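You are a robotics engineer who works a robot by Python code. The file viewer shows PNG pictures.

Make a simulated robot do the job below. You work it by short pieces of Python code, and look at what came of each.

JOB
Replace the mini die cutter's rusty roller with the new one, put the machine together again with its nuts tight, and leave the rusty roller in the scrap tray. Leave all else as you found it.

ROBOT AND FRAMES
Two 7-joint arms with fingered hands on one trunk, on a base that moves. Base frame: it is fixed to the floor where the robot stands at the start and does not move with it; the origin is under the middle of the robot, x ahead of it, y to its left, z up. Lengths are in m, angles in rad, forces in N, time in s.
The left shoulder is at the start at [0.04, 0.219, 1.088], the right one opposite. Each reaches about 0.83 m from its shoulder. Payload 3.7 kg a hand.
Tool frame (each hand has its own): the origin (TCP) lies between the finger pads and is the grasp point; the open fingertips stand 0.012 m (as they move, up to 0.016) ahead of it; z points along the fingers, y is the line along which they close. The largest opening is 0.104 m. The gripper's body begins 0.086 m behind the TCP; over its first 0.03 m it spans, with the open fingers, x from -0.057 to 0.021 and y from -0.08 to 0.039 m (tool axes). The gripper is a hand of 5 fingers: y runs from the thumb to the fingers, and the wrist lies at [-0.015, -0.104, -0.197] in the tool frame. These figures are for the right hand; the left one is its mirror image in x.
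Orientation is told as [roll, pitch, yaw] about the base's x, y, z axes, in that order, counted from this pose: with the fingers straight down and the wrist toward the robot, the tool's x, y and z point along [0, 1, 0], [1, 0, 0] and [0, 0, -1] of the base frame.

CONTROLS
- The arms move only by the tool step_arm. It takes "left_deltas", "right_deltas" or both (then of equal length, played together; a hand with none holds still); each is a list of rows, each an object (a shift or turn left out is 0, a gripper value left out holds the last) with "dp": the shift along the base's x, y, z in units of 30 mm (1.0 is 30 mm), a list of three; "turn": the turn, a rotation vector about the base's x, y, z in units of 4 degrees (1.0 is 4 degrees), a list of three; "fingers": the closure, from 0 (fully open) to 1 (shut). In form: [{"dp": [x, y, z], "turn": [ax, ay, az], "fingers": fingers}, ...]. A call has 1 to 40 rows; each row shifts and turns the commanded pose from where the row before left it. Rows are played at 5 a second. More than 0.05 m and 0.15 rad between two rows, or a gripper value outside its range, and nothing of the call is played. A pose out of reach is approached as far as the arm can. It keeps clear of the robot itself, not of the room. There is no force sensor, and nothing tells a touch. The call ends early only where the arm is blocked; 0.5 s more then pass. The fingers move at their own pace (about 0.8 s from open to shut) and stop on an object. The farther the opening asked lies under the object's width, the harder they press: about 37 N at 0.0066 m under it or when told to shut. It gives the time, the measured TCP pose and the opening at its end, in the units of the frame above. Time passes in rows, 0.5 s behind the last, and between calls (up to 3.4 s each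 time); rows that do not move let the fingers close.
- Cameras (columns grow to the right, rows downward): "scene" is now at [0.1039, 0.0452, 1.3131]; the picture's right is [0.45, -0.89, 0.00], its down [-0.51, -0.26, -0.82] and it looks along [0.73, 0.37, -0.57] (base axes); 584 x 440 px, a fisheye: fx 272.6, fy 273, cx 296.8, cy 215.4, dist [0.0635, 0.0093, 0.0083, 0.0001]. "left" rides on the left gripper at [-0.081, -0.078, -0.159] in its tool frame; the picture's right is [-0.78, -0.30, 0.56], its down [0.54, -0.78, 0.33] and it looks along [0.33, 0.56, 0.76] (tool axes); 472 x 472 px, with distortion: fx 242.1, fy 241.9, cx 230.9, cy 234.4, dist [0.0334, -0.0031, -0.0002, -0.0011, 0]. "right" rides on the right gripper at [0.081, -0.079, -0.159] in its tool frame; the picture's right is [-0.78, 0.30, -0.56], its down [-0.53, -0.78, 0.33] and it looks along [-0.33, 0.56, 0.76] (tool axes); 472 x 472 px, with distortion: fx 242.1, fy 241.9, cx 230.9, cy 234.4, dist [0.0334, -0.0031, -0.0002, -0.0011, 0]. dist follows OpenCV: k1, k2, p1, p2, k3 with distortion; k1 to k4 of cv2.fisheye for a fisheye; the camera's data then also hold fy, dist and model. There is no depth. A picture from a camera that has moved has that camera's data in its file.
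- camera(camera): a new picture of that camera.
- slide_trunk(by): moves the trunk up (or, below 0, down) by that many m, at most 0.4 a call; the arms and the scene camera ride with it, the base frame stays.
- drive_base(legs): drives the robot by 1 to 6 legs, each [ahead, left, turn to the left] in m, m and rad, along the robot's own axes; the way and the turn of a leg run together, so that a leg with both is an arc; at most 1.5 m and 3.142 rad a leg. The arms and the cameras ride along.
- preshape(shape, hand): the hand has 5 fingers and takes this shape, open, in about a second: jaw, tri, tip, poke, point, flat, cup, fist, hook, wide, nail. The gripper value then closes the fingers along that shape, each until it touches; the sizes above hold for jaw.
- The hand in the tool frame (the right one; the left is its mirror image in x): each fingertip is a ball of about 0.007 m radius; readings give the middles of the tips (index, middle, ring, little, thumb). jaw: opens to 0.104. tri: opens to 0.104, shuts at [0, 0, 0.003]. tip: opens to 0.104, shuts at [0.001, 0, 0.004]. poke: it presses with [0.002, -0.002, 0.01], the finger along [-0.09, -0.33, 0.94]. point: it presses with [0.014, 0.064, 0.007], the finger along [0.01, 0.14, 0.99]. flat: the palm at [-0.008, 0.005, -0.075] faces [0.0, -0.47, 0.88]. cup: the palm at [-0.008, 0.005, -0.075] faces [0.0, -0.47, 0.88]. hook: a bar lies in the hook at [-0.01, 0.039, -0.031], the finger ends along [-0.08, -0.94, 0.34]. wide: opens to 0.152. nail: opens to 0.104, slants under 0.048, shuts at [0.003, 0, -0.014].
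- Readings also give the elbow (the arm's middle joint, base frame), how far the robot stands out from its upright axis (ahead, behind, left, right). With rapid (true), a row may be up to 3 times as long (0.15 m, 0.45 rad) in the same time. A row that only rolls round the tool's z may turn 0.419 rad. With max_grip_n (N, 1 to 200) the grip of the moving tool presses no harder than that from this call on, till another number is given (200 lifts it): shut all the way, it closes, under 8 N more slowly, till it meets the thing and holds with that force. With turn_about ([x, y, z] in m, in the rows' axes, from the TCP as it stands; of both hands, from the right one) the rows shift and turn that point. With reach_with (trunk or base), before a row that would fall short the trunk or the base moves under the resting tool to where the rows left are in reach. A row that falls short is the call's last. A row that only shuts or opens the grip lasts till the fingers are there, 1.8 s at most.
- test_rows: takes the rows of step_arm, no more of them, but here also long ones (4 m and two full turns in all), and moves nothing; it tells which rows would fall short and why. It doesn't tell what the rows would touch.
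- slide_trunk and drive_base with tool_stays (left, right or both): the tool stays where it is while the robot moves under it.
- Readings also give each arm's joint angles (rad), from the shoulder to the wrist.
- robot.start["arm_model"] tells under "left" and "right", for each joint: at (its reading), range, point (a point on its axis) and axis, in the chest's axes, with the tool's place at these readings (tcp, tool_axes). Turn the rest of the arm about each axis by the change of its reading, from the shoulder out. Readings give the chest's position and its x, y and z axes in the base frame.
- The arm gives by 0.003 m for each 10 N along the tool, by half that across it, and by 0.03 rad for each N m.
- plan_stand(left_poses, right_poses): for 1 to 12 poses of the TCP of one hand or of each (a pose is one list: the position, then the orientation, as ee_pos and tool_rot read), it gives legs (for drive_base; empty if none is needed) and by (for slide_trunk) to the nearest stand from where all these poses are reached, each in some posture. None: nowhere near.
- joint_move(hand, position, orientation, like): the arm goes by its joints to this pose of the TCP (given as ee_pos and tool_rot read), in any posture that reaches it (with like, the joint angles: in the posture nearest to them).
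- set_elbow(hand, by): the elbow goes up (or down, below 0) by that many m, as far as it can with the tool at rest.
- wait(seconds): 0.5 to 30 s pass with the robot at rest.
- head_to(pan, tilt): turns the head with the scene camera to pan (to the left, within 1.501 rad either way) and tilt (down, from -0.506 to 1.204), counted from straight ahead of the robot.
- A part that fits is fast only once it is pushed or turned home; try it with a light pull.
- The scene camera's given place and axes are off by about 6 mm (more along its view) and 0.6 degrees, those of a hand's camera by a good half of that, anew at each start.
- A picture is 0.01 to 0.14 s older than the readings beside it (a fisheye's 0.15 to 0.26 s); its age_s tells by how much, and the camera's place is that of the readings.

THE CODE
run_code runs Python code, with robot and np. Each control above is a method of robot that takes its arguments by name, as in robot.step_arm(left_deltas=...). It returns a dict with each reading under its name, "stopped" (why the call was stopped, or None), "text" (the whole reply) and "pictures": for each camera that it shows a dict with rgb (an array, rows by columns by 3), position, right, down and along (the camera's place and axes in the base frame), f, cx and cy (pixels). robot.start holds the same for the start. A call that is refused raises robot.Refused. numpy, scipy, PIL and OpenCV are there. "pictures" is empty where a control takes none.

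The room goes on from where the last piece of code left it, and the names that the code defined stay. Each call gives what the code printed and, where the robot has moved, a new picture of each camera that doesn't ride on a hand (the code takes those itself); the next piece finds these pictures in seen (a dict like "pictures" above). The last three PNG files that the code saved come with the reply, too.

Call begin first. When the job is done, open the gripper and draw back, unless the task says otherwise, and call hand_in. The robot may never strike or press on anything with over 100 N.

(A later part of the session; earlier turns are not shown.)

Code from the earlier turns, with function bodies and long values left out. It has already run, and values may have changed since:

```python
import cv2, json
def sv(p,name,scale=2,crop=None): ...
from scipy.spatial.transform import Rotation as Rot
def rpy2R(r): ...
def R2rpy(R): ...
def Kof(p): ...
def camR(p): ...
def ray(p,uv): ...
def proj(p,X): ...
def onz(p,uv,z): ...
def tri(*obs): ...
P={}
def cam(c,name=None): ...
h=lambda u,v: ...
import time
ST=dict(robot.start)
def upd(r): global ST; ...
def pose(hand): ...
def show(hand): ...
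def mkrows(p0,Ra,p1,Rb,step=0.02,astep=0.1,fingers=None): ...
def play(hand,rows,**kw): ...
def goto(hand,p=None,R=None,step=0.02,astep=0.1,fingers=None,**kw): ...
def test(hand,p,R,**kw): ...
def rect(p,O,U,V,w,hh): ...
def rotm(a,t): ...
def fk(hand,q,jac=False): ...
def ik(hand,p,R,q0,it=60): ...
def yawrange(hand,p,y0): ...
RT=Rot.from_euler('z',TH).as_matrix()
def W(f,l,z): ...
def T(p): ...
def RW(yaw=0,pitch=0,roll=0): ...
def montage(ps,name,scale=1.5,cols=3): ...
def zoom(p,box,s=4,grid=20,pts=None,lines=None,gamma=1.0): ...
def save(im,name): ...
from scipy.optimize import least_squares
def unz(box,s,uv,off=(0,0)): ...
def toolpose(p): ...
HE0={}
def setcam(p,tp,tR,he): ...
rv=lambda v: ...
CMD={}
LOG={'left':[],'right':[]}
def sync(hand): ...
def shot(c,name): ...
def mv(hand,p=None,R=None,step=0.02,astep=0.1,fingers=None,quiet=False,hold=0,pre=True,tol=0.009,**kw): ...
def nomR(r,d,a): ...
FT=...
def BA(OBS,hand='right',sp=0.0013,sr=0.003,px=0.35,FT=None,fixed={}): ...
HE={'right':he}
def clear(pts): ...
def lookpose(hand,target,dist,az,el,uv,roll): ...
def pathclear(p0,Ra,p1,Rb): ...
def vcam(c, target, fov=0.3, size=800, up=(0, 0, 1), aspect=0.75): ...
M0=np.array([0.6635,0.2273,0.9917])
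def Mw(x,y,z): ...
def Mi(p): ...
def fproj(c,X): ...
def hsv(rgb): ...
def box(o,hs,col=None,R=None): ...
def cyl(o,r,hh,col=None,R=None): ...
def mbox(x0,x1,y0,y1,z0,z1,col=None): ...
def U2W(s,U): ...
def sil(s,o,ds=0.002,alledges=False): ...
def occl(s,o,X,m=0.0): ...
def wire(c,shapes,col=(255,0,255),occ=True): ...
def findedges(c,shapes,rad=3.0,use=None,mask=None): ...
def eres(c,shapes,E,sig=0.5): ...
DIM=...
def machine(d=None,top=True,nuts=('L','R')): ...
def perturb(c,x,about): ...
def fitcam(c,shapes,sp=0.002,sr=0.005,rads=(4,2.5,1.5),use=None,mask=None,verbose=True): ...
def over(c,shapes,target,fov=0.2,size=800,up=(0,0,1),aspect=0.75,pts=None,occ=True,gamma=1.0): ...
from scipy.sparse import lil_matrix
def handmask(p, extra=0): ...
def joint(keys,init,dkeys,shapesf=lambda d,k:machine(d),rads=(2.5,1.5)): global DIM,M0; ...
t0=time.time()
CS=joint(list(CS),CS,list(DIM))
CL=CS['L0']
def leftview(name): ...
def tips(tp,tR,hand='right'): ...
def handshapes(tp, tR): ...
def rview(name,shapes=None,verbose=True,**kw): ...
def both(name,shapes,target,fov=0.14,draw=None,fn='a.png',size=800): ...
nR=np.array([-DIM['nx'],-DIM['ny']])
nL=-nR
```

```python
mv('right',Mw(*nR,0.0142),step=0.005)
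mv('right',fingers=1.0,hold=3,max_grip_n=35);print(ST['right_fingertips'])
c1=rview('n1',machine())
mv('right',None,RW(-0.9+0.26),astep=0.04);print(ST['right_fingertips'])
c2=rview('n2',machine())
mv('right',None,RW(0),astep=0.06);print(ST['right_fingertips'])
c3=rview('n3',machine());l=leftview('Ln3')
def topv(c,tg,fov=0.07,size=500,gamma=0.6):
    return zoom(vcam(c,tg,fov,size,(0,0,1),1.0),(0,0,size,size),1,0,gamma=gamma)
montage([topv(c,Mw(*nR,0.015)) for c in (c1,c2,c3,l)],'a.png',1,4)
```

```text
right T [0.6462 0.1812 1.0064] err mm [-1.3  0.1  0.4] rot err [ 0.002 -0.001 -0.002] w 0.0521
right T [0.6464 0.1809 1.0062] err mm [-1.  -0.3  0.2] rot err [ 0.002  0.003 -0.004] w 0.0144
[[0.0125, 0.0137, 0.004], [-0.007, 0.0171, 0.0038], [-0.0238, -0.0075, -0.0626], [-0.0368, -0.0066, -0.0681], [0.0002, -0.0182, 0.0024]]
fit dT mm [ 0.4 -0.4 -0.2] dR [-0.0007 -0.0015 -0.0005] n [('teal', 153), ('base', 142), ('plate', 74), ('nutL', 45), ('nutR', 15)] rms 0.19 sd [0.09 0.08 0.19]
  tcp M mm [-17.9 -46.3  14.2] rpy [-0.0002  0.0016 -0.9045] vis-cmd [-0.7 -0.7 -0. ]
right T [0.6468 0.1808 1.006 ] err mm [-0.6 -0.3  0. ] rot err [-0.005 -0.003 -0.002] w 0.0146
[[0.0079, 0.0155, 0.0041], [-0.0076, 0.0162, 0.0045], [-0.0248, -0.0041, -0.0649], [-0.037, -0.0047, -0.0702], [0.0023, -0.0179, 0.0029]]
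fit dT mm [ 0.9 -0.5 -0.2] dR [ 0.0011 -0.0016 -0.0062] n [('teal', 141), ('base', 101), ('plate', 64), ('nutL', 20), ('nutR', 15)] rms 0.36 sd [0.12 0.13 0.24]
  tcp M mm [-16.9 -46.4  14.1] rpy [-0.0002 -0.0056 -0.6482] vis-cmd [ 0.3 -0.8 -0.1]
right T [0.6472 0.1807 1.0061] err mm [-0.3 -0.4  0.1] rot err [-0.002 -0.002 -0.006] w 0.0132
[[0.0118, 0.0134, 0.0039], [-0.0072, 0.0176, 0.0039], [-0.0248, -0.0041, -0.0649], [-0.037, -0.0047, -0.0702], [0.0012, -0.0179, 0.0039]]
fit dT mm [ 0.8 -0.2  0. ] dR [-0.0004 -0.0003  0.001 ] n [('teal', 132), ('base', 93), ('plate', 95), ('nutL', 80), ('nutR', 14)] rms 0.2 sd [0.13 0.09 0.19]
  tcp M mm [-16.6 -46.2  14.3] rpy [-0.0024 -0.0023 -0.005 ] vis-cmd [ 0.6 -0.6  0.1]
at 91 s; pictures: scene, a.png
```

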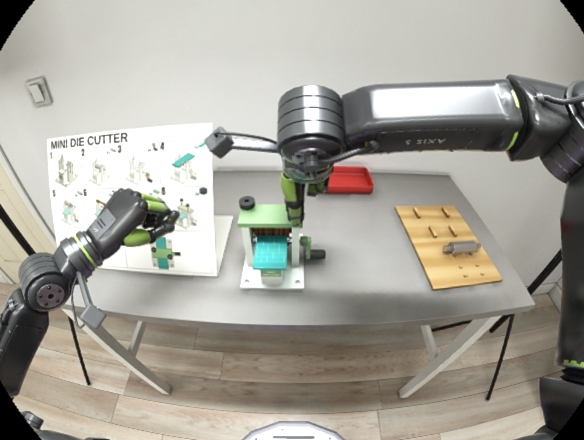

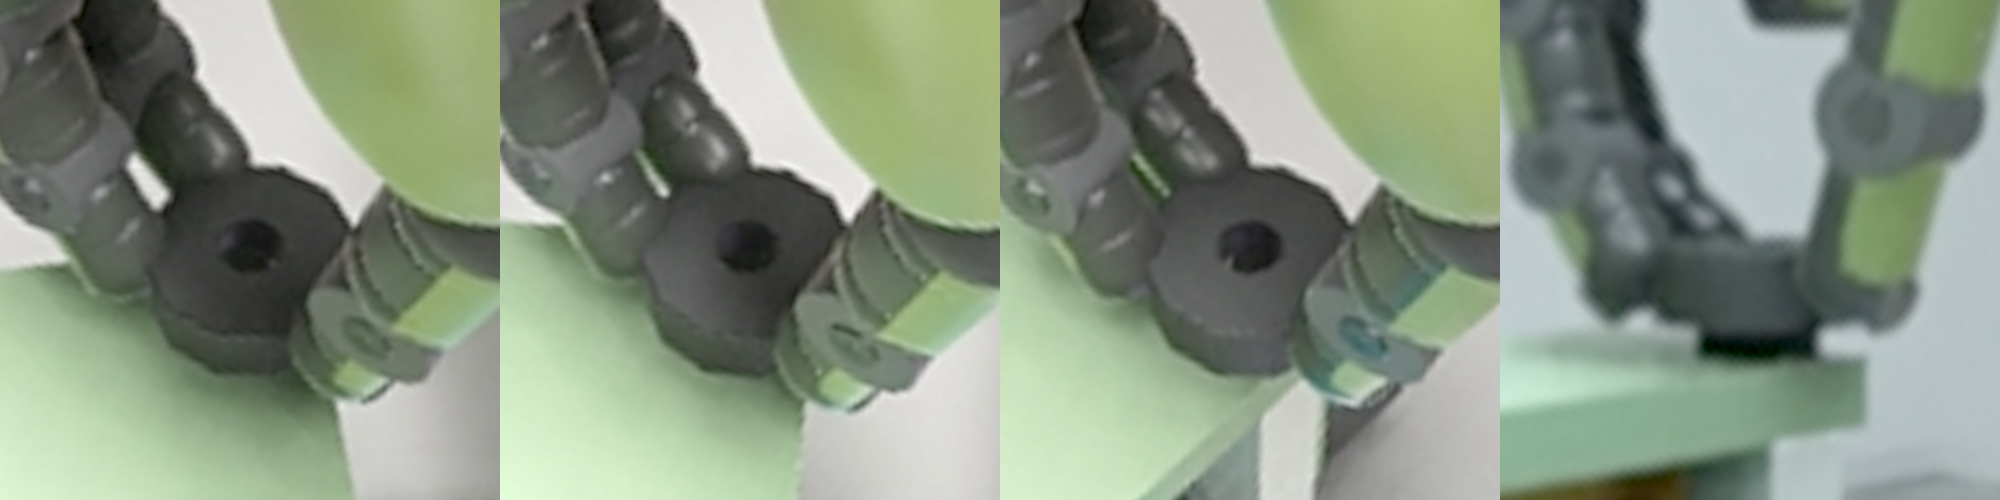

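```python
mv('right',Mw(*nR,0.0147),RW(0.95),astep=0.1);print(ST['right_fingertips'])
c1=rview('n4',machine());l1_=leftview('Ln4')
mv('right',Mw(*nR,0.0175),step=0.002);print(ST['right_fingertips'])
c2=rview('n5',machine());l2_=leftview('Ln5')
mv('right',Mw(*nR,0.0147),step=0.002)
mv('right',fingers=0.55,hold=2)
mv('right',None,RW(0.2),astep=0.14)
l3_=leftview('Ln6')
def nutz(l,nn,z0=0.0,verbose=True):
    S=machine();k='nut'+nn;o=S[k]['o'].copy();x=np.array([z0])
    def sh(x):
        S2=dict(S);S2[k]=dict(S[k],o=o+np.array([0,0,x[0]]));return S2
    for rad in(3,2,1.5):
        E=findedges(l,sh(x),rad,use=[k]);x=least_squares(lambda x:eres(l,sh(x),E),x,x_scale=1e-3).x
    return round(x[0]*1e3,2)
print(nutz(CL,'R'),nutz(l3_,'R'),nutz(l3_,'L'))
montage([topv(c,Mw(*nR,0.015)) for c in (CL,l1_,l2_,l3_)],'a.png',1,4)
```

```text
right T [0.6478 0.1822 1.0065] err mm [0.4 1.1 0. ] rot err [-0.     0.001  0.001] w 0.0148
[[0.0072, 0.0149, 0.0043], [-0.0115, 0.013, 0.003], [-0.0248, -0.0041, -0.0649], [-0.037, -0.0047, -0.0702], [0.0074, -0.0171, 0.0027]]
fit dT mm [ 0.9 -0.2 -0.6] dR [ 0.0006 -0.0005 -0.0011] n [('teal', 97), ('base', 122), ('plate', 82), ('nutL', 74), ('nutR', 12)] rms 0.3 sd [0.17 0.18 0.25]
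  tcp M mm [-15.9 -44.7  14.1] rpy [0.0009 0.0002 0.9499] vis-cmd [ 1.3  0.9 -0.6]
right T [0.6456 0.182  1.0083] err mm [-1.8  0.8 -1. ] rot err [-0.001  0.003 -0.003] w 0.014
[[0.0072, 0.0152, 0.0041], [-0.0124, 0.0156, 0.004], [-0.0248, -0.0041, -0.0649], [-0.037, -0.0047, -0.0702], [0.0035, -0.0183, 0.0029]]
fit dT mm [ 1.   0.4 -1.9] dR [ 0.0002 -0.0011 -0.0002] n [('teal', 95), ('base', 124), ('plate', 82), ('nutL', 72), ('nutR', 12)] rms 0.29 sd [0.17 0.18 0.25]
  tcp M mm [-18.  -44.3  14.6] rpy [0.0012 0.0022 0.9468] vis-cmd [-0.8  1.2 -2.9]
right T [0.6456 0.1823 1.0066] err mm [-1.9  1.1  0.1] rot err [ 0.001  0.    -0.004] w 0.0139
right T [0.646  0.1806 1.0066] err mm [-1.4 -0.5  0.1] rot err [ 0.     0.004 -0.003] w 0.0478
right T [0.6464 0.1824 1.0081] err mm [-1.   1.3  1.6] rot err [ 0.003  0.002 -0.005] w 0.0478
-0.05 0.36 0.11
at 98 s; pictures: scene, a.png
```

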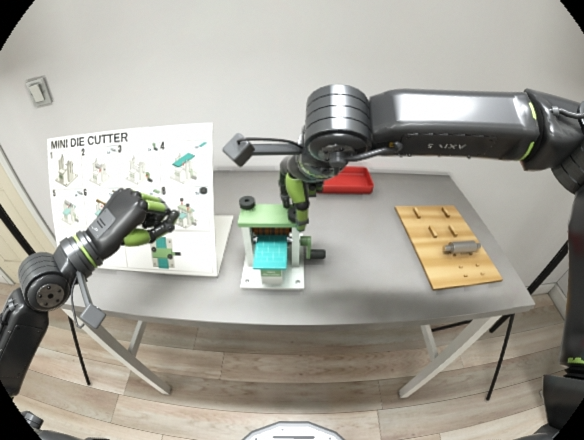

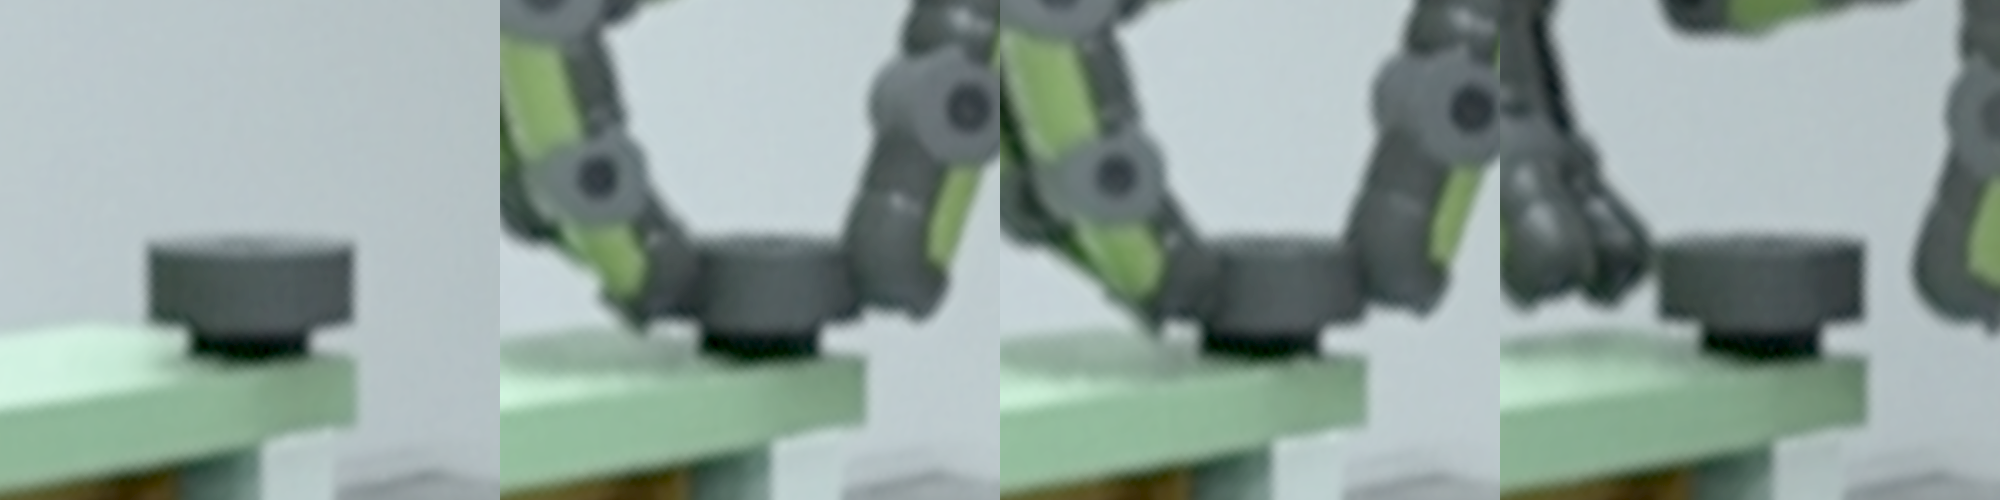

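```python
def leftview(name,shapes=None,use=('teal','base','plate')):
    global CL
    p=shot('left',name);q=dict(CL);q['rgb']=p['rgb']
    q=fitcam(q,shapes or machine(),0.001,0.002,(2.5,1.5),use=use,verbose=False);CS[name]=q;return q
TURN={'R':1.85,'L':0.0};NZ={'R':0.0004,'L':0.0}
def unscrew(nn,y0,y1,grip=20,tag=''):
    xy=nR if nn=='R' else nL;z=0.0142+NZ[nn]
    mv('right',Mw(*xy,z),RW(y0),astep=0.14,quiet=True)
    mv('right',fingers=1.0,hold=2,max_grip_n=grip,quiet=True);f0=ST['right_fingertips']
    mv('right',Mw(*xy,z+0.0005),RW(y1),astep=0.11,quiet=True);f1=ST['right_fingertips'];TURN[nn]+=y1-y0
    mv('right',Mw(*xy,z+0.0035),step=0.002,quiet=True)
    c=rview('u',machine(nuts=('L',) if nn=='R' else ()),verbose=False);l=leftview('Lu')
    zz=nutz(l,nn,NZ[nn]+0.001);dz=(Mi(c['tp'])[2]-z)*1e3
    print(nn,'turned',round(TURN[nn],2),'nut z on pull',zz,'tcp rise',round(dz,1),'w',ST['right_gripper_width'],[f0[i][:2] for i in(0,1,4)],[f1[i][:2] for i in(0,1,4)])
    im=topv(l,Mw(*xy,0.015),size=350)
    if dz>2.3 and zz-NZ[nn]*1e3>1.8: return True,im
    mv('right',Mw(*xy,z+0.0005),step=0.003,quiet=True)
    mv('right',fingers=0.55,hold=1,quiet=True)
    mv('right',None,RW(0.3),astep=0.14,quiet=True)
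    l=leftview('Lu2');NZ[nn]=nutz(l,nn,NZ[nn]+0.0004)/1e3;print('   nut z at rest',NZ[nn]*1e3,'t',ST['time_s'])
    return False,im
ims=[]
for i in range(3):
    free,im=unscrew('R',-1.1,0.95);ims.append(im)
    if free:break
montage(ims,'a.png',1,4)
```

```text
R turned 3.9 nut z on pull 0.89 tcp rise -0.6 w 0.0204 [[0.0072, 0.0177], [-0.0094, 0.0168], [0.0004, -0.0181]] [[0.0097, 0.0172], [-0.0095, 0.0161], [0.0004, -0.0181]]
   nut z at rest 0.73 t 110.8
R turned 5.95 nut z on pull 1.23 tcp rise -1.2 w 0.0198 [[0.0091, 0.0165], [-0.0092, 0.0174], [0.0006, -0.0178]] [[0.0091, 0.0165], [-0.0092, 0.0174], [-0.0004, -0.0193]]
   nut z at rest 1.15 t 123.8
R turned 8.0 nut z on pull 1.66 tcp rise -0.4 w 0.0196 [[0.0091, 0.0167], [-0.0087, 0.018], [0.0, -0.0192]] [[0.0094, 0.0156], [-0.0091, 0.0166], [-0.0004, -0.0193]]
   nut z at rest 1.56 t 136.4
at 136 s; pictures: scene, a.png
```

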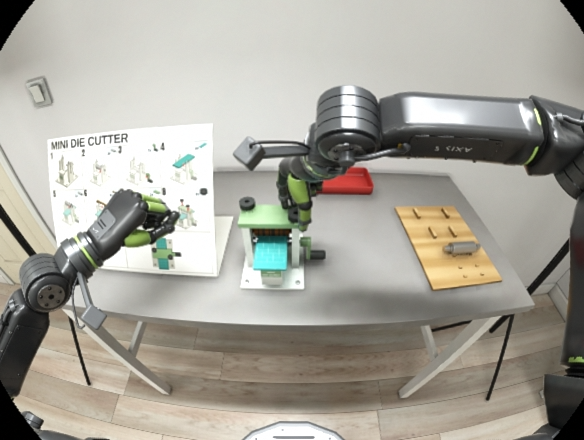

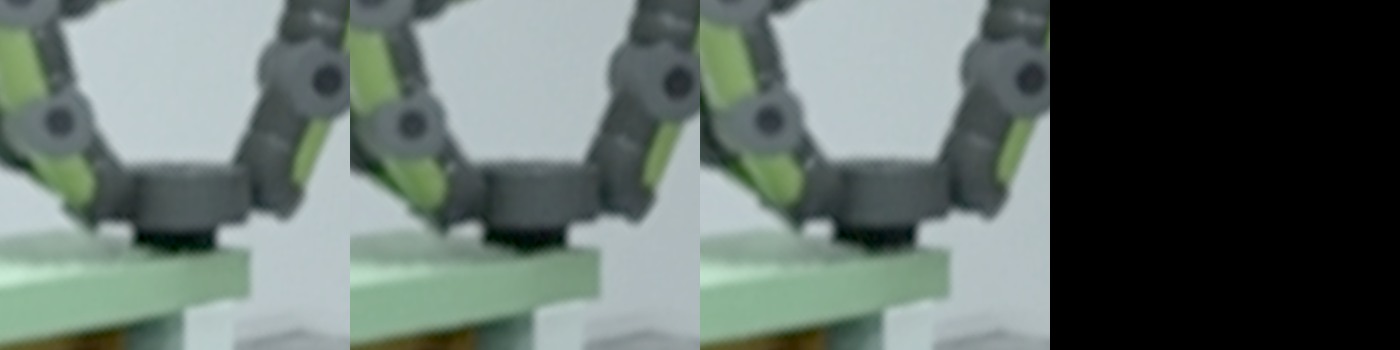

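```python
def unscrew(nn,y0,y1,grip=20,ypark=0.3):
    xy=nR if nn=='R' else nL;z=0.0142+NZ[nn];dzs=(y1-y0)*0.00125/2/np.pi
    mv('right',Mw(*xy,z),RW(y0),astep=0.14,quiet=True)
    mv('right',fingers=1.0,hold=2,max_grip_n=grip,quiet=True)
    mv('right',Mw(*xy,z+dzs),RW(y1),astep=0.11,quiet=True);f1=ST['right_fingertips'];TURN[nn]+=y1-y0
    mv('right',Mw(*xy,z+dzs+0.003),step=0.002,quiet=True)
    l=leftview('Lu',machine(nuts=()))
    zz=nutz(l,nn,NZ[nn]+0.001)
    print(nn,'turned',round(TURN[nn],2),'nut z on pull',zz,'w',ST['right_gripper_width'],[f1[i][:2] for i in(0,1,4)],end=' ')
    im=topv(l,Mw(*xy,0.015),size=350)
    if abs(zz-(NZ[nn]+dzs)*1e3)>0.6: return True,im
    mv('right',Mw(*xy,z+dzs),step=0.003,quiet=True)
    mv('right',fingers=0.55,hold=1,quiet=True)
    mv('right',None,RW(ypark),astep=0.14,quiet=True)
    l=leftview('Lu2',machine(nuts=()));NZ[nn]=nutz(l,nn,NZ[nn]+dzs)/1e3;print('rest',round(NZ[nn]*1e3,2),'t',ST['time_s'])
    return False,im
ims=[];t0=time.time()
for i in range(8):
    free,im=unscrew('R',-1.1,0.95);ims.append(im)
    if free:break
montage(ims[-4:],'a.png',1,4);print(time.time()-t0)
```

```text
R turned 10.05 nut z on pull 2.04 w 0.0176 [[0.0084, 0.0173], [-0.0096, 0.0155], [0.0005, -0.0198]] rest 2.01 t 149.3
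R turned 12.1 nut z on pull 2.38 w 0.0186 [[0.0087, 0.0154], [-0.0072, 0.0168], [0.0002, -0.0184]] rest 2.39 t 163.0
R turned 14.15 nut z on pull 2.79 w 0.0176 [[0.0101, 0.0162], [-0.0092, 0.0151], [-0.0011, -0.0201]] rest 2.78 t 176.1
R turned 16.2 nut z on pull 3.2 w 0.0177 [[0.0101, 0.0152], [-0.0089, 0.0153], [0.001, -0.0186]] rest 3.25 t 188.9
R turned 18.25 nut z on pull 3.63 w 0.0188 [[0.0092, 0.0152], [-0.0092, 0.0166], [0.0006, -0.0201]] rest 3.64 t 201.6
R turned 20.3 nut z on pull 4.03 w 0.017 [[0.0093, 0.0156], [-0.0094, 0.015], [0.0, -0.019]] rest 4.07 t 214.4
R turned 22.35 nut z on pull 4.43 w 0.0215 [[0.009, 0.0158], [-0.0095, 0.0175], [-0.0001, -0.019]] rest 4.51 t 228.4
R turned 24.4 nut z on pull 4.91 w 0.02 [[0.0089, 0.0158], [-0.01, 0.0176], [-0.0005, -0.0205]] rest 4.93 t 241.8
220.16922450065613
at 242 s; pictures: scene, a.png
```

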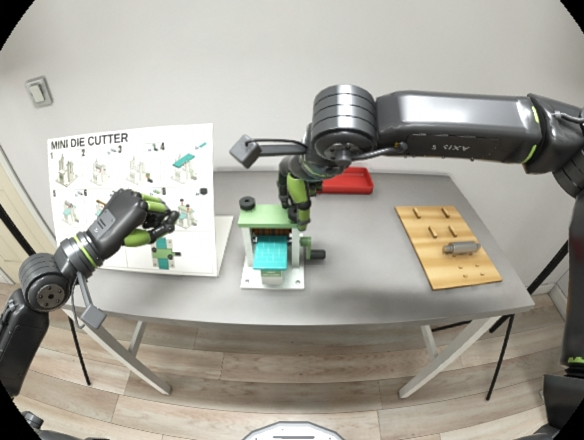

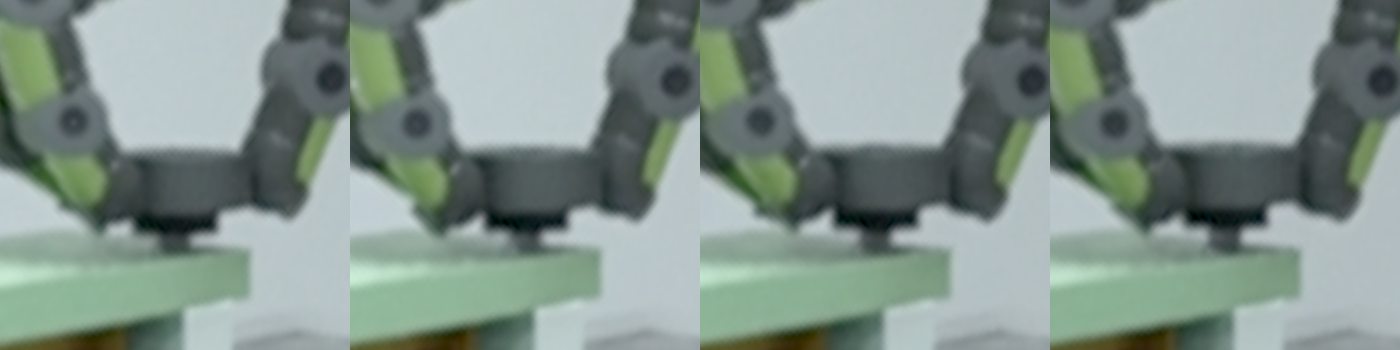

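```python
Lg=np.array(LOG['right'])[-28:]
print(np.round(np.c_[Lg[:,:3]@RT*1e3,Lg[:,3:]@RT*1e3],1))
c=rview('u',machine(nuts=('L',)));l=leftview('Lu2',machine(nuts=()))
print(Mi(CMD['right'][0]),ST['chest position'],ST['right_joint angles'])
tt=tips(c['tp'],c['tR'])
montage([over(c,None,Mw(*nR,0.015),0.14,700,pts=tt),over(l,None,Mw(*nR,0.015),0.14,700,pts=tt)],'a.png',1,2)
```

```text
[[ -1.2  -0.7  -2.1  -0.4  -3.6  -6. ]
 [ -0.8  -1.2  -2.1  -1.8  -3.1  -3. ]
 [ -1.2  -0.2  -2.5   4.2   0.7  -2. ]
 [ -1.   -0.4  -5.1   0.3   7.2  -7. ]
 [ -1.   -0.3  -2.4   2.3   3.2  -7. ]
 [ -0.8   1.   -2.4   1.9   6.   -7. ]
 [ -1.    1.3  -2.5   3.2   3.1 -11. ]
 [ -0.4  -1.1  -4.9   0.   -2.2 -10. ]
 [ -1.1  -1.2  -4.3  -2.2  -4.5  -8. ]
 [  1.   -1.4  -3.3   3.2  -2.3 -14. ]
 [  0.8  -1.4  -5.9   0.2  -1.4  -7. ]
 [  0.8  -1.3  -3.2  -0.1  -3.6  -5. ]
 [ -0.5   1.6  -3.6   0.5   5.8 -11. ]
 [ -0.8   1.2  -3.4   4.7  -1.7  -7. ]
 [ -0.3   1.3  -3.6   4.    0.9  -9. ]
 [ -0.2   0.5  -4.3   0.    0.   -6. ]
 [ -0.3   0.4  -4.7   0.4   2.2  -7. ]
 [ -1.2  -0.1  -6.4  -1.3   3.4  -8. ]
 [ -1.1  -0.   -3.8   2.2  -0.4 -10. ]
 [ -0.2   1.   -5.4   0.6   0.8  -8. ]
 [ -1.4   1.9  -4.    2.6   1.8 -14. ]
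 [  0.3   0.7  -4.    2.7   3.6  -9. ]
 [  0.6   0.9  -4.2   2.7   3.6  -9. ]
 [ -0.5  -0.4  -4.7   0.7   4.4 -10. ]
 [ -0.4  -0.5  -7.5  -0.9   5.6 -10. ]
 [ -0.3  -0.4  -4.7  -0.4   2.8 -12. ]
 [ -0.7  -0.   -4.3  -0.4   2.8 -10. ]
 [ -0.6   1.2  -4.3   2.6   1.8 -12. ]]
fit dT mm [ 0.6 -0.  -1. ] dR [-0.0008 -0.      0.0019] n [('teal', 105), ('base', 87), ('plate', 101), ('nutL', 76)] rms 0.21 sd [0.15 0.11 0.22]
  tcp M mm [-17.1 -44.4  13.9] rpy [0.0022 0.0012 0.2899] vis-cmd [ 0.1  1.1 -5.3]
[-0.0172 -0.0456  0.0191] [0.146, 0.2155, 1.0885] [2.087, 0.419, -1.775, 1.902, -1.737, 1.192, -1.866]
at 242 s; pictures: a.png
```

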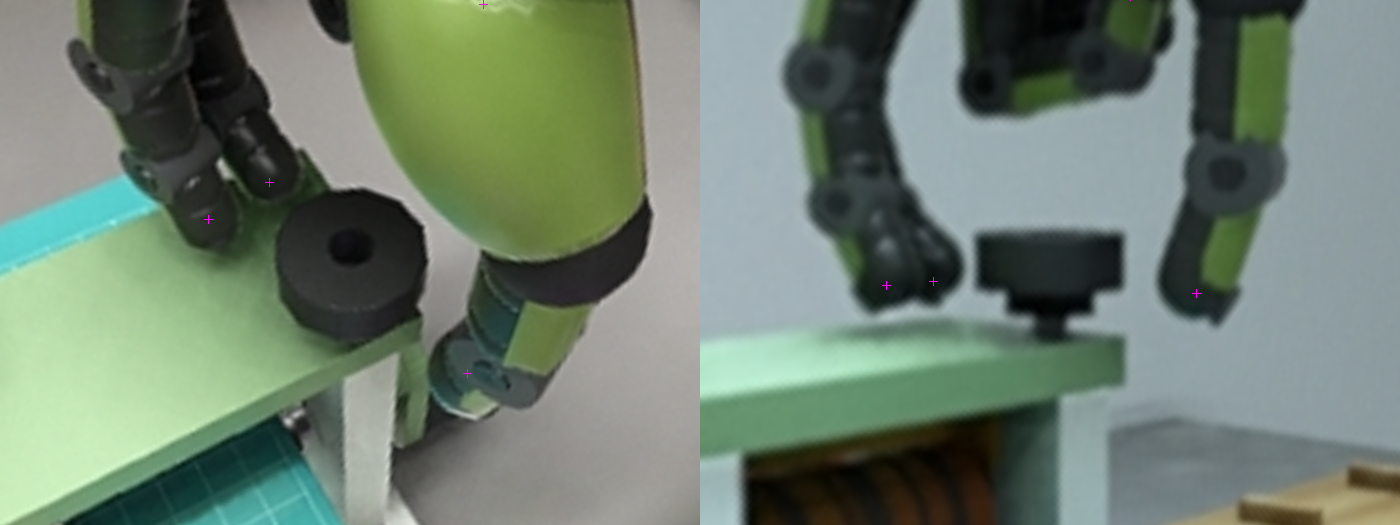

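```python
def mkq(p0,Ra,p1,Rb,step=0.02,astep=0.1,fingers=None):
    dp=np.array(p1)-p0; r=Rot.from_matrix(Rb@Ra.T).as_rotvec()
    n=max(1,int(np.ceil(np.linalg.norm(dp)/step-1e-6)),int(np.ceil(np.linalg.norm(r)/astep-1e-6)))
    rows=[];p=p0.copy();R=Ra.copy()
    for i in range(1,n+1):
        d=np.round((p0+dp*i/n-p)/0.03,2);t=np.round(Rot.from_matrix(rv(r*i/n)@Ra@R.T).as_rotvec()/np.radians(4),2)
        p=p+d*0.03;R=rv(t*np.radians(4))@R
        row={'dp':d.tolist(),'turn':t.tolist()}
        if fingers is not None: row['fingers']=float(fingers)
        rows.append(row)
    return rows,p,R
def mv(hand,p=None,R=None,step=0.02,astep=0.1,fingers=None,quiet=False,hold=0,pre=True,tol=0.009,rtol=0.05,**kw):
    p0,Ra=CMD[hand]
    p=p0 if p is None else np.array(p,float); R=Ra if R is None else R
    rows,p,R=mkq(p0,Ra,p,R,step,astep,fingers);rows+=[{'dp':[0,0,0]}]*hold
    if pre and (np.linalg.norm(p-p0)>0.01 or Rot.from_matrix(R@Ra.T).magnitude()>0.05):
        t=robot.test_rows(**{hand+'_deltas':mkrows(p0,Ra,p,R,0.03,0.12)})['text']
        if 'every row is in reach' not in t: raise RuntimeError('test: '+t)
    r=play(hand,rows,**kw)
    p1,R1=pose(hand);e=p1-p;er=Rot.from_matrix(R1@R.T).as_rotvec()
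    CMD[hand]=(p,R);LOG[hand].append(np.r_[e,er])
    bad=r.get('stopped') or np.linalg.norm(e)>tol or np.linalg.norm(er)>rtol or not r['text'].startswith('time_s')
    if not quiet or bad: print(hand,'M',np.round(Mi(p1)*1e3,1),'err mm',np.round(T(e)*1e3,1),'rot err',np.round(T(er),3),'w',ST[hand+'_gripper_width'])
    if bad: print(r['text'][:500]); raise RuntimeError('stopped/short: '+str(r['stopped']))
    return r
def adj(dT=(0,0,0),dR=(0,0,0),hand='right'):
    CMD[hand]=(CMD[hand][0]+W(*dT),rv(W(*dR))@CMD[hand][1])
def logmean(n=14,hand='right'):
    Lg=np.array(LOG[hand])[-n:];print('mean err',np.round(Lg[:,:3].mean(0)@RT*1e3,1),np.round(Lg[:,3:].mean(0)@RT*1e3,1))
adj((0,0,-0.005),(0.001,0.001,-0.009))
ims=[];t0=time.time()
for i in range(6):
    free,im=unscrew('R',-1.1,0.95);ims.append(im);logmean(7)
    if free:break
montage(ims[-4:],'a.png',1,4);print(time.time()-t0)
```

```text
R turned 26.45 nut z on pull 8.0 w 0.0188 [[0.0108, 0.0158], [-0.0085, 0.017], [0.0021, -0.0173]] mean err [-0.4  0.3 -1.5] [-1.1  0.5 -5.2]
18.044731855392456
at 251 s; pictures: scene, a.png
```

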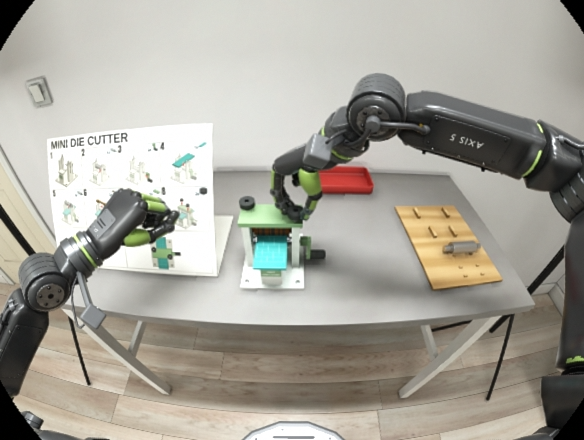

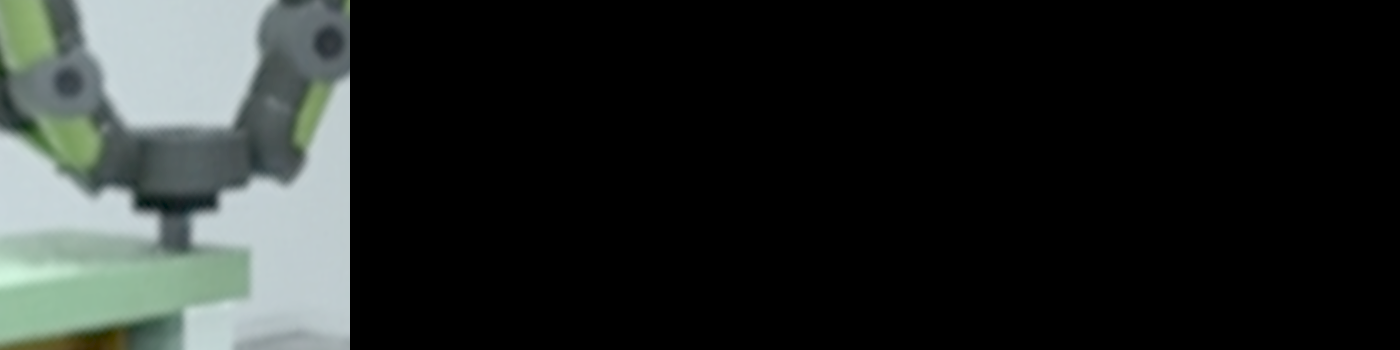

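```python
c=rview('u',machine(nuts=('L',)));print(Mi(CMD['right'][0]))
mv('right',Mw(*nR,0.036),step=0.002)
c,l=both('n7',machine(nuts=('L',)),Mw(*nR,0.018),0.1)
print(ST['right_fingertips'])
```

```text
fit dT mm [-0.  -0.3 -1.5] dR [-0.0004 -0.0011  0.0003] n [('teal', 93), ('base', 123), ('plate', 83), ('nutL', 71)] rms 0.28 sd [0.18 0.2  0.27]
  tcp M mm [-16.4 -45.7  21.6] rpy [-0.0021  0.0017  0.9513] vis-cmd [ 0.7 -0.2 -0.9]
[-0.0172 -0.0456  0.0225]
right M [-17.4 -45.1  37.7] err mm [-0.2  0.5  1.7] rot err [-0.002 -0.003  0.001] w 0.0188
fit dT mm [ 0.4 -0.6 -1.8] dR [-0.0002 -0.001   0.    ] n [('teal', 97), ('base', 123), ('plate', 82), ('nutL', 74)] rms 0.29 sd [0.19 0.21 0.3 ]
  tcp M mm [-17.  -45.7  35.9] rpy [-0.0039 -0.0004  0.951 ] vis-cmd [ 0.2 -0.2 -0.1]
[[0.0108, 0.0158, 0.0034], [-0.0085, 0.017, 0.004], [-0.0258, -0.0035, -0.066], [-0.0364, -0.006, -0.0699], [0.0021, -0.0173, 0.0035]]
at 253 s; pictures: scene, a.png
```

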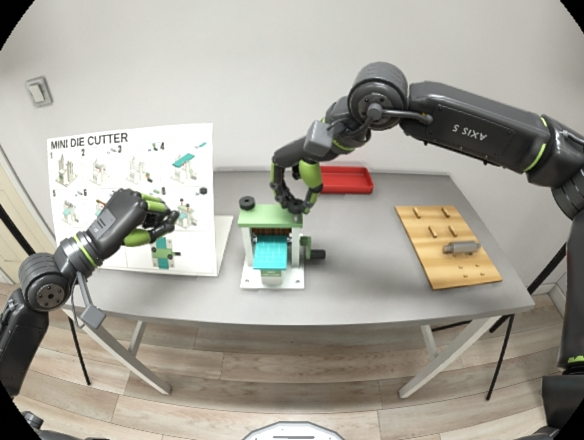

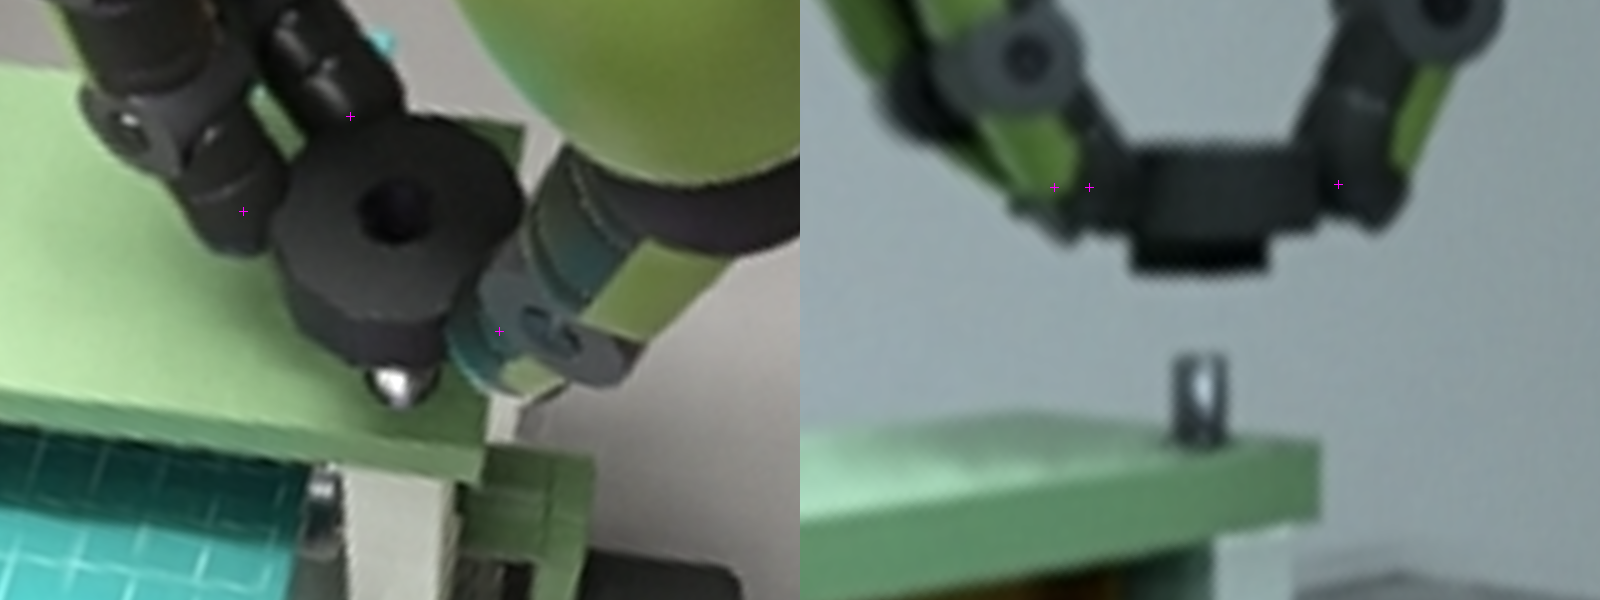

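```python
mv('right',Mw(*nR,0.06))
mv('right',W(0.62,0.02,1.05),RW(0.6))
mv('right',W(0.62,0.02,0.895))
shot('right','d0')
prev=None
for z in np.arange(0.886,0.8725,-0.0021):
    mv('right',W(0.62,0.02,z),step=0.003,quiet=True)
    print(round(z,4),ST['right_ee_pos'][2],round((ST['right_ee_pos'][2]-z)*1e3,1),ST['right_joint angles'])
    if ST['right_ee_pos'][2]-z>0.0028:break
p=shot('right','d1');sv(p,'right.png')
```

```text
right M [-17.2 -45.7  60. ] err mm [ 0.  -0.2 -0. ] rot err [-0.002  0.     0.001] w 0.0188
right M [ -44.7 -205.7   59.3] err mm [0.  1.1 1.1] rot err [0.001 0.002 0.003] w 0.0191
right M [ -45.8 -206.1  -97.7] err mm [-1.1  0.7 -0.8] rot err [0.001 0.002 0.003] w 0.0191
0.886 0.8857 -0.3 [1.78, 1.049, -1.838, 2.182, -1.918, 0.899, -2.471]
0.8839 0.8852 1.3 [1.778, 1.051, -1.84, 2.18, -1.92, 0.895, -2.475]
0.8818 0.883 1.2 [1.772, 1.047, -1.841, 2.178, -1.929, 0.892, -2.47]
0.8797 0.8804 0.7 [1.766, 1.045, -1.843, 2.176, -1.936, 0.888, -2.468]
0.8776 0.8781 0.5 [1.761, 1.049, -1.845, 2.183, -1.946, 0.887, -2.463]
0.8755 0.8765 1.0 [1.756, 1.047, -1.845, 2.18, -1.95, 0.883, -2.461]
0.8734 0.8761 2.7 [1.754, 1.047, -1.845, 2.182, -1.957, 0.881, -2.457]
at 263 s; pictures: scene, right.png
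```

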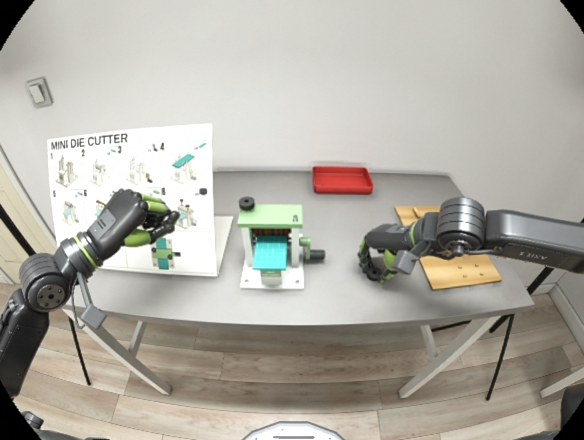

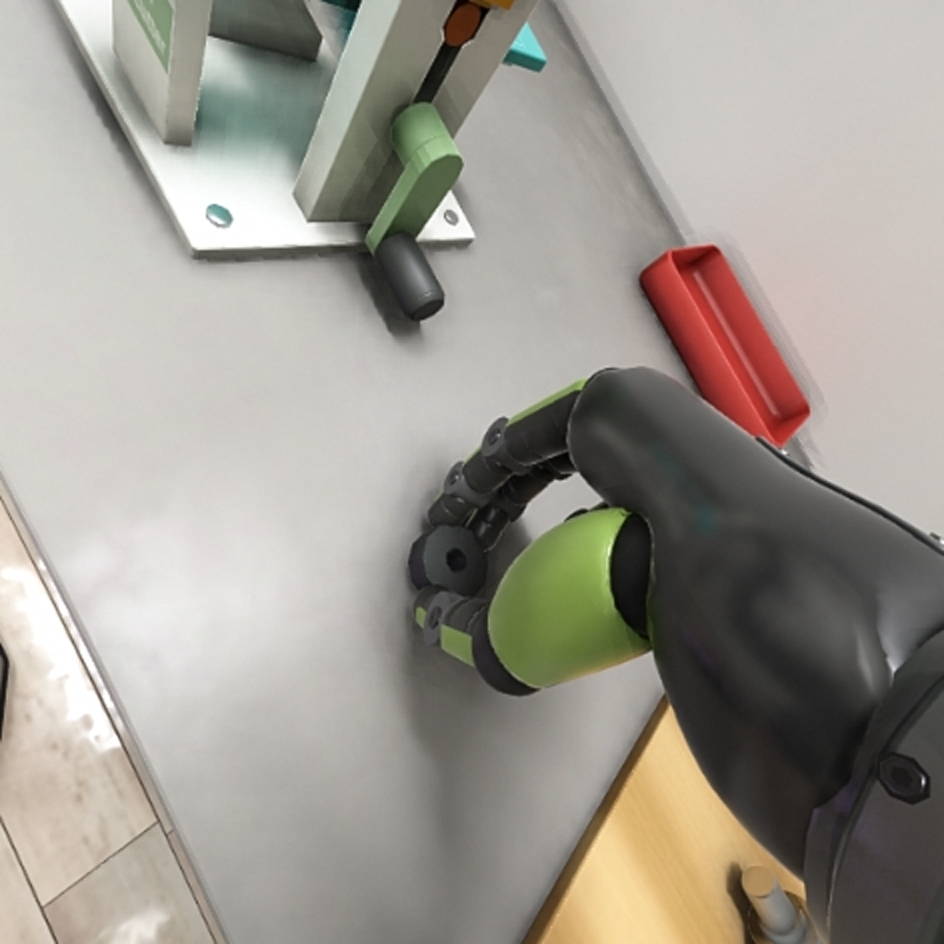

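```python
mv('right',W(0.62,0.02,0.8719),step=0.003);print(ST['right_ee_pos'])
mv('right',W(0.62,0.02,0.8749),step=0.003);print(ST['right_ee_pos'])
mv('right',fingers=0.55,hold=2)
c1=rview('d2')
NUTPOS={'R':(CMD['right'][0].copy(),CMD['right'][1].copy())}
mv('right',W(0.62,0.02,0.93),step=0.015)
c2=rview('d3')
ZT=0.8613
def nutshape(p): return cyl([p[0],p[1],ZT+0.01045],0.0149,0.00535,'black')
S={'n':nutshape(W(0.62,0.02,0))}
montage([over(c,S,S['n']['o'],0.1,600) for c in(c1,c2)],'a.png',1,2)
```

```text
right M [ -45.3 -206.6 -116.6] err mm [-0.5  0.1  3.4] rot err [ 0.004 -0.002  0.002] w 0.0192
[0.6037, 0.1397, 0.8752]
right M [ -45.6 -206.9 -116.2] err mm [-0.8 -0.1  0.8] rot err [0.002 0.    0.002] w 0.0191
[0.6035, 0.1394, 0.8756]
right M [ -45.7 -206.2 -116.6] err mm [-1.   0.5  0.4] rot err [0.    0.003 0.003] w 0.0475
right M [ -46.8 -206.6  -61.8] err mm [-2.1  0.1 -0. ] rot err [0.    0.003 0.003] w 0.0475
at 267 s; pictures: scene, a.png
```

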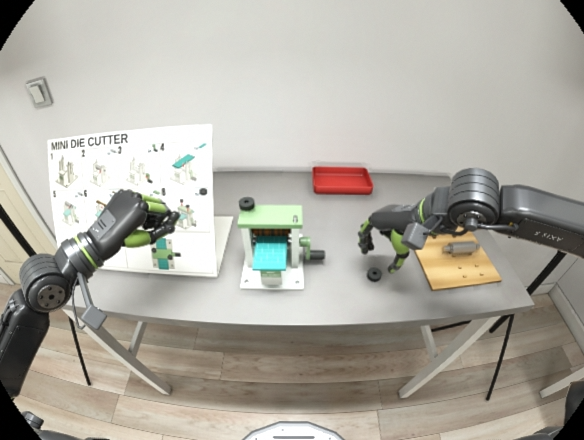

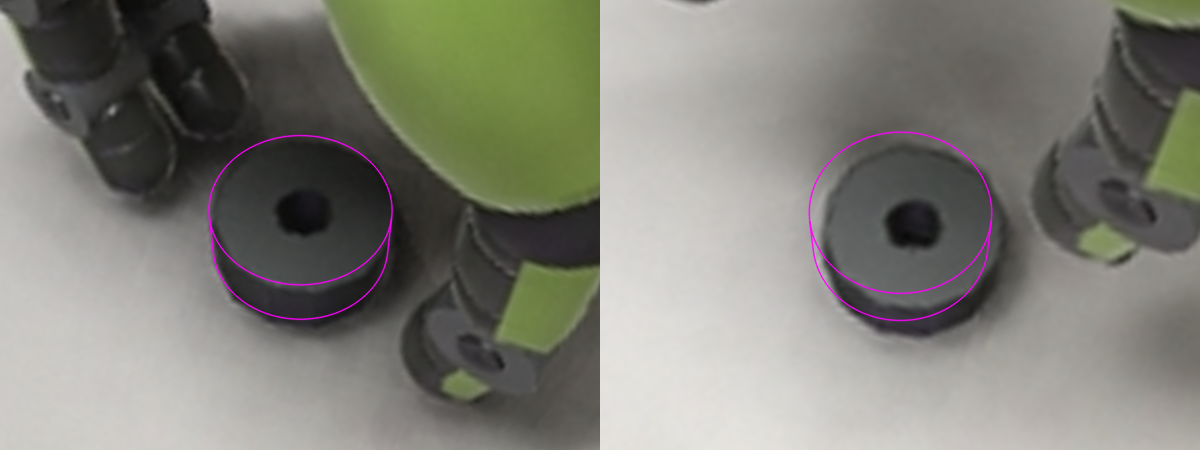

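```python
mv('right',W(0.62,0.04,1.055),RW(0.3),step=0.025)
mv('right',Mw(*nL,0.06),RW(0.3))
for y in(1.2,-1.1):
    robot_t=robot.test_rows(right_deltas=mkrows(*CMD['right'],Mw(*nL,0.0142),CMD['right'][1],0.03,0.1)+mkrows(*CMD['right'],CMD['right'][0],RW(y),0.03,0.1));print(y,robot_t['text'][:200])
mv('right',Mw(*nL,0.04),RW(-0.7))
c,l=both('m0',machine(nuts=('L',)),Mw(*nL,0.018),0.14,draw=machine(nuts=('L',)))
sv(P['Lm0'],'left.png',1.5);logmean(4)
```

```text
right M [ -45.7 -186.6   63.7] err mm [-1.   0.   0.4] rot err [ 0.003  0.003 -0.   ] w 0.0475
right M [15.8 45.8 60.8] err mm [-1.5  0.3  0.8] rot err [0.003 0.005 0.002] w 0.0475
1.2 right hand would fall short: row 11 (row 11: joint 7 at its end (1 is at the shoulder); short by 0.0 m and 0.087 rad; another posture of the arm reaches the last pose; with reach_with the robot looks 
-1.1 every row is in reach
right fingertips at the last pose, as now bent (base frame): [[0.641, 0.38, 1.002], [0.626, 0.37, 1.002], [0.591, 0.389, 1.061], [0.582, 0.383, 1.068], [0.595, 0.425, 1.003]]
right M [16.3 45.  39. ] err mm [-1.  -0.5 -0.9] rot err [0.    0.002 0.001] w 0.0475
fit dT mm [0.7 2.5 0.3] dR [ 0.001   0.0005 -0.0012] n [('teal', 117), ('base', 116), ('plate', 45), ('nutL', 69)] rms 0.23 sd [0.15 0.21 0.3 ]
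  tcp M mm [17.  47.5 39.3] rpy [-0.0006  0.002  -0.7002] vis-cmd [-0.3  2.  -0.6]
mean err [-1.4  0.   0.1] [1.5 3.  1.5]
at 275 s; pictures: scene, a.png, left.png
```

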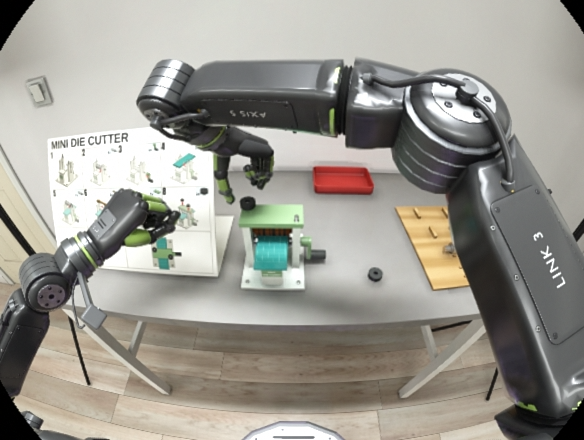

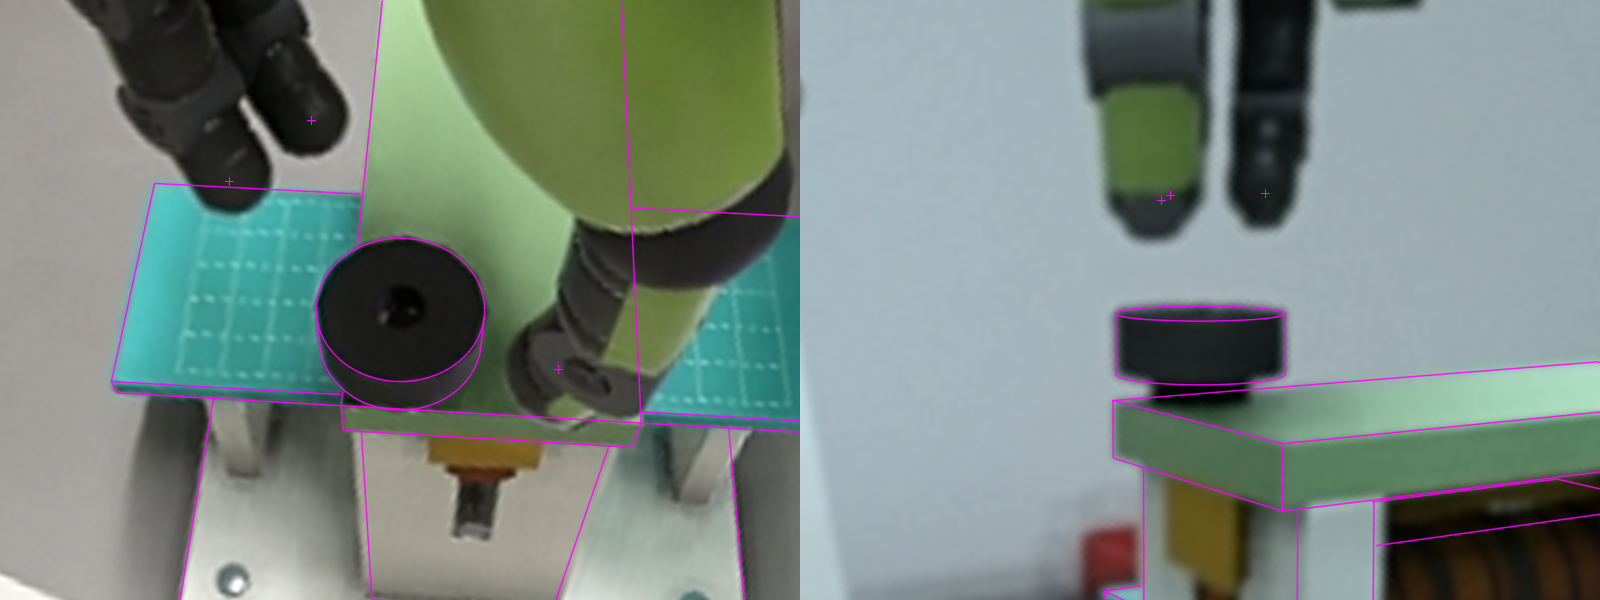

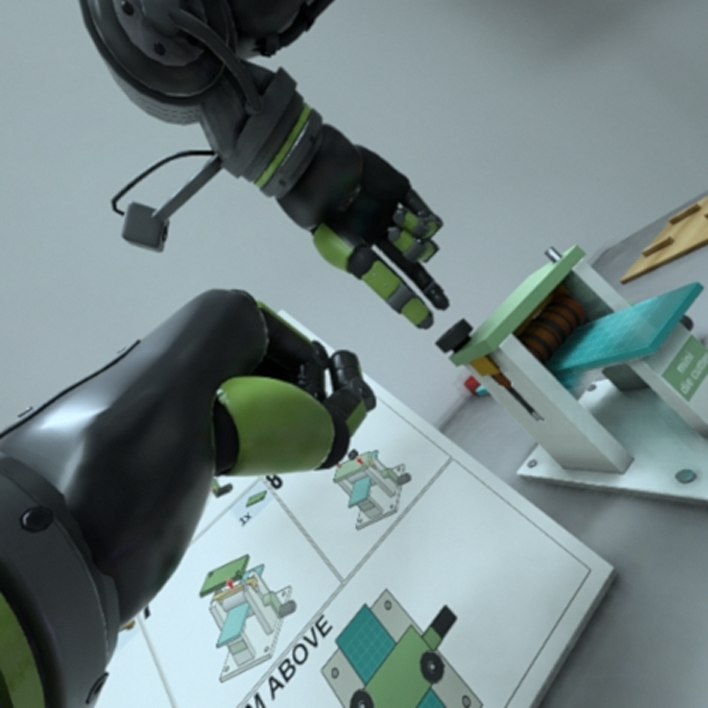

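```python
adj((-0.0006,0.001,0),(0.001,0.002,0))
mv('right',Mw(*nL,0.0142),RW(-0.8),step=0.006)
c=rview('m1',machine(nuts=('L',)))
ims=[]
free,im=unscrew('L',-0.8,0.95,grip=35);ims.append(im);logmean(7)
for i in range(3):
    free,im=unscrew('L',-0.8,0.95);ims.append(im);logmean(7)
    if free:break
montage(ims[-4:],'a.png',1,4)
```

```text
right M [16.8 42.8 14.7] err mm [-0.3 -2.7  0.6] rot err [-0.005 -0.001  0.002] w 0.0475
fit dT mm [ 0.8  2.2 -0.1] dR [0.001  0.0003 0.    ] n [('teal', 115), ('base', 133), ('plate', 13), ('nutL', 69)] rms 0.22 sd [0.12 0.19 0.26]
  tcp M mm [17.6 45.  14.6] rpy [-0.0025 -0.0041 -0.798 ] vis-cmd [ 0.5 -0.5  0.5]
L turned 1.75 nut z on pull 0.62 w 0.0175 [[0.0082, 0.0176], [-0.0111, 0.0097], [0.0032, -0.0185]] rest 0.73 t 287.3
mean err [ 1.1 -1.9  0.1] [-1.1 -2.2 -0.8]
L turned 3.5 nut z on pull 1.11 w 0.0223 [[0.0093, 0.017], [-0.0092, 0.0166], [0.0006, -0.0186]] rest 1.01 t 299.8
mean err [-0.6 -0.9  0.4] [ 1.7 -2.7 -0.6]
L turned 5.25 nut z on pull 1.47 w 0.0197 [[0.0097, 0.0161], [-0.0087, 0.0156], [0.0016, -0.0195]] rest 1.36 t 312.1
mean err [-0.2 -1.  -0.2] [ 3.4 -0.9 -1.4]
L turned 7.0 nut z on pull 1.81 w 0.0186 [[0.0091, 0.0163], [-0.0085, 0.0157], [-0.0004, -0.0206]] rest 1.73 t 324.1
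mean err [-0.4 -0.2 -0.1] [ 1.5 -0.6 -1.8]
at 324 s; pictures: scene, a.png
```

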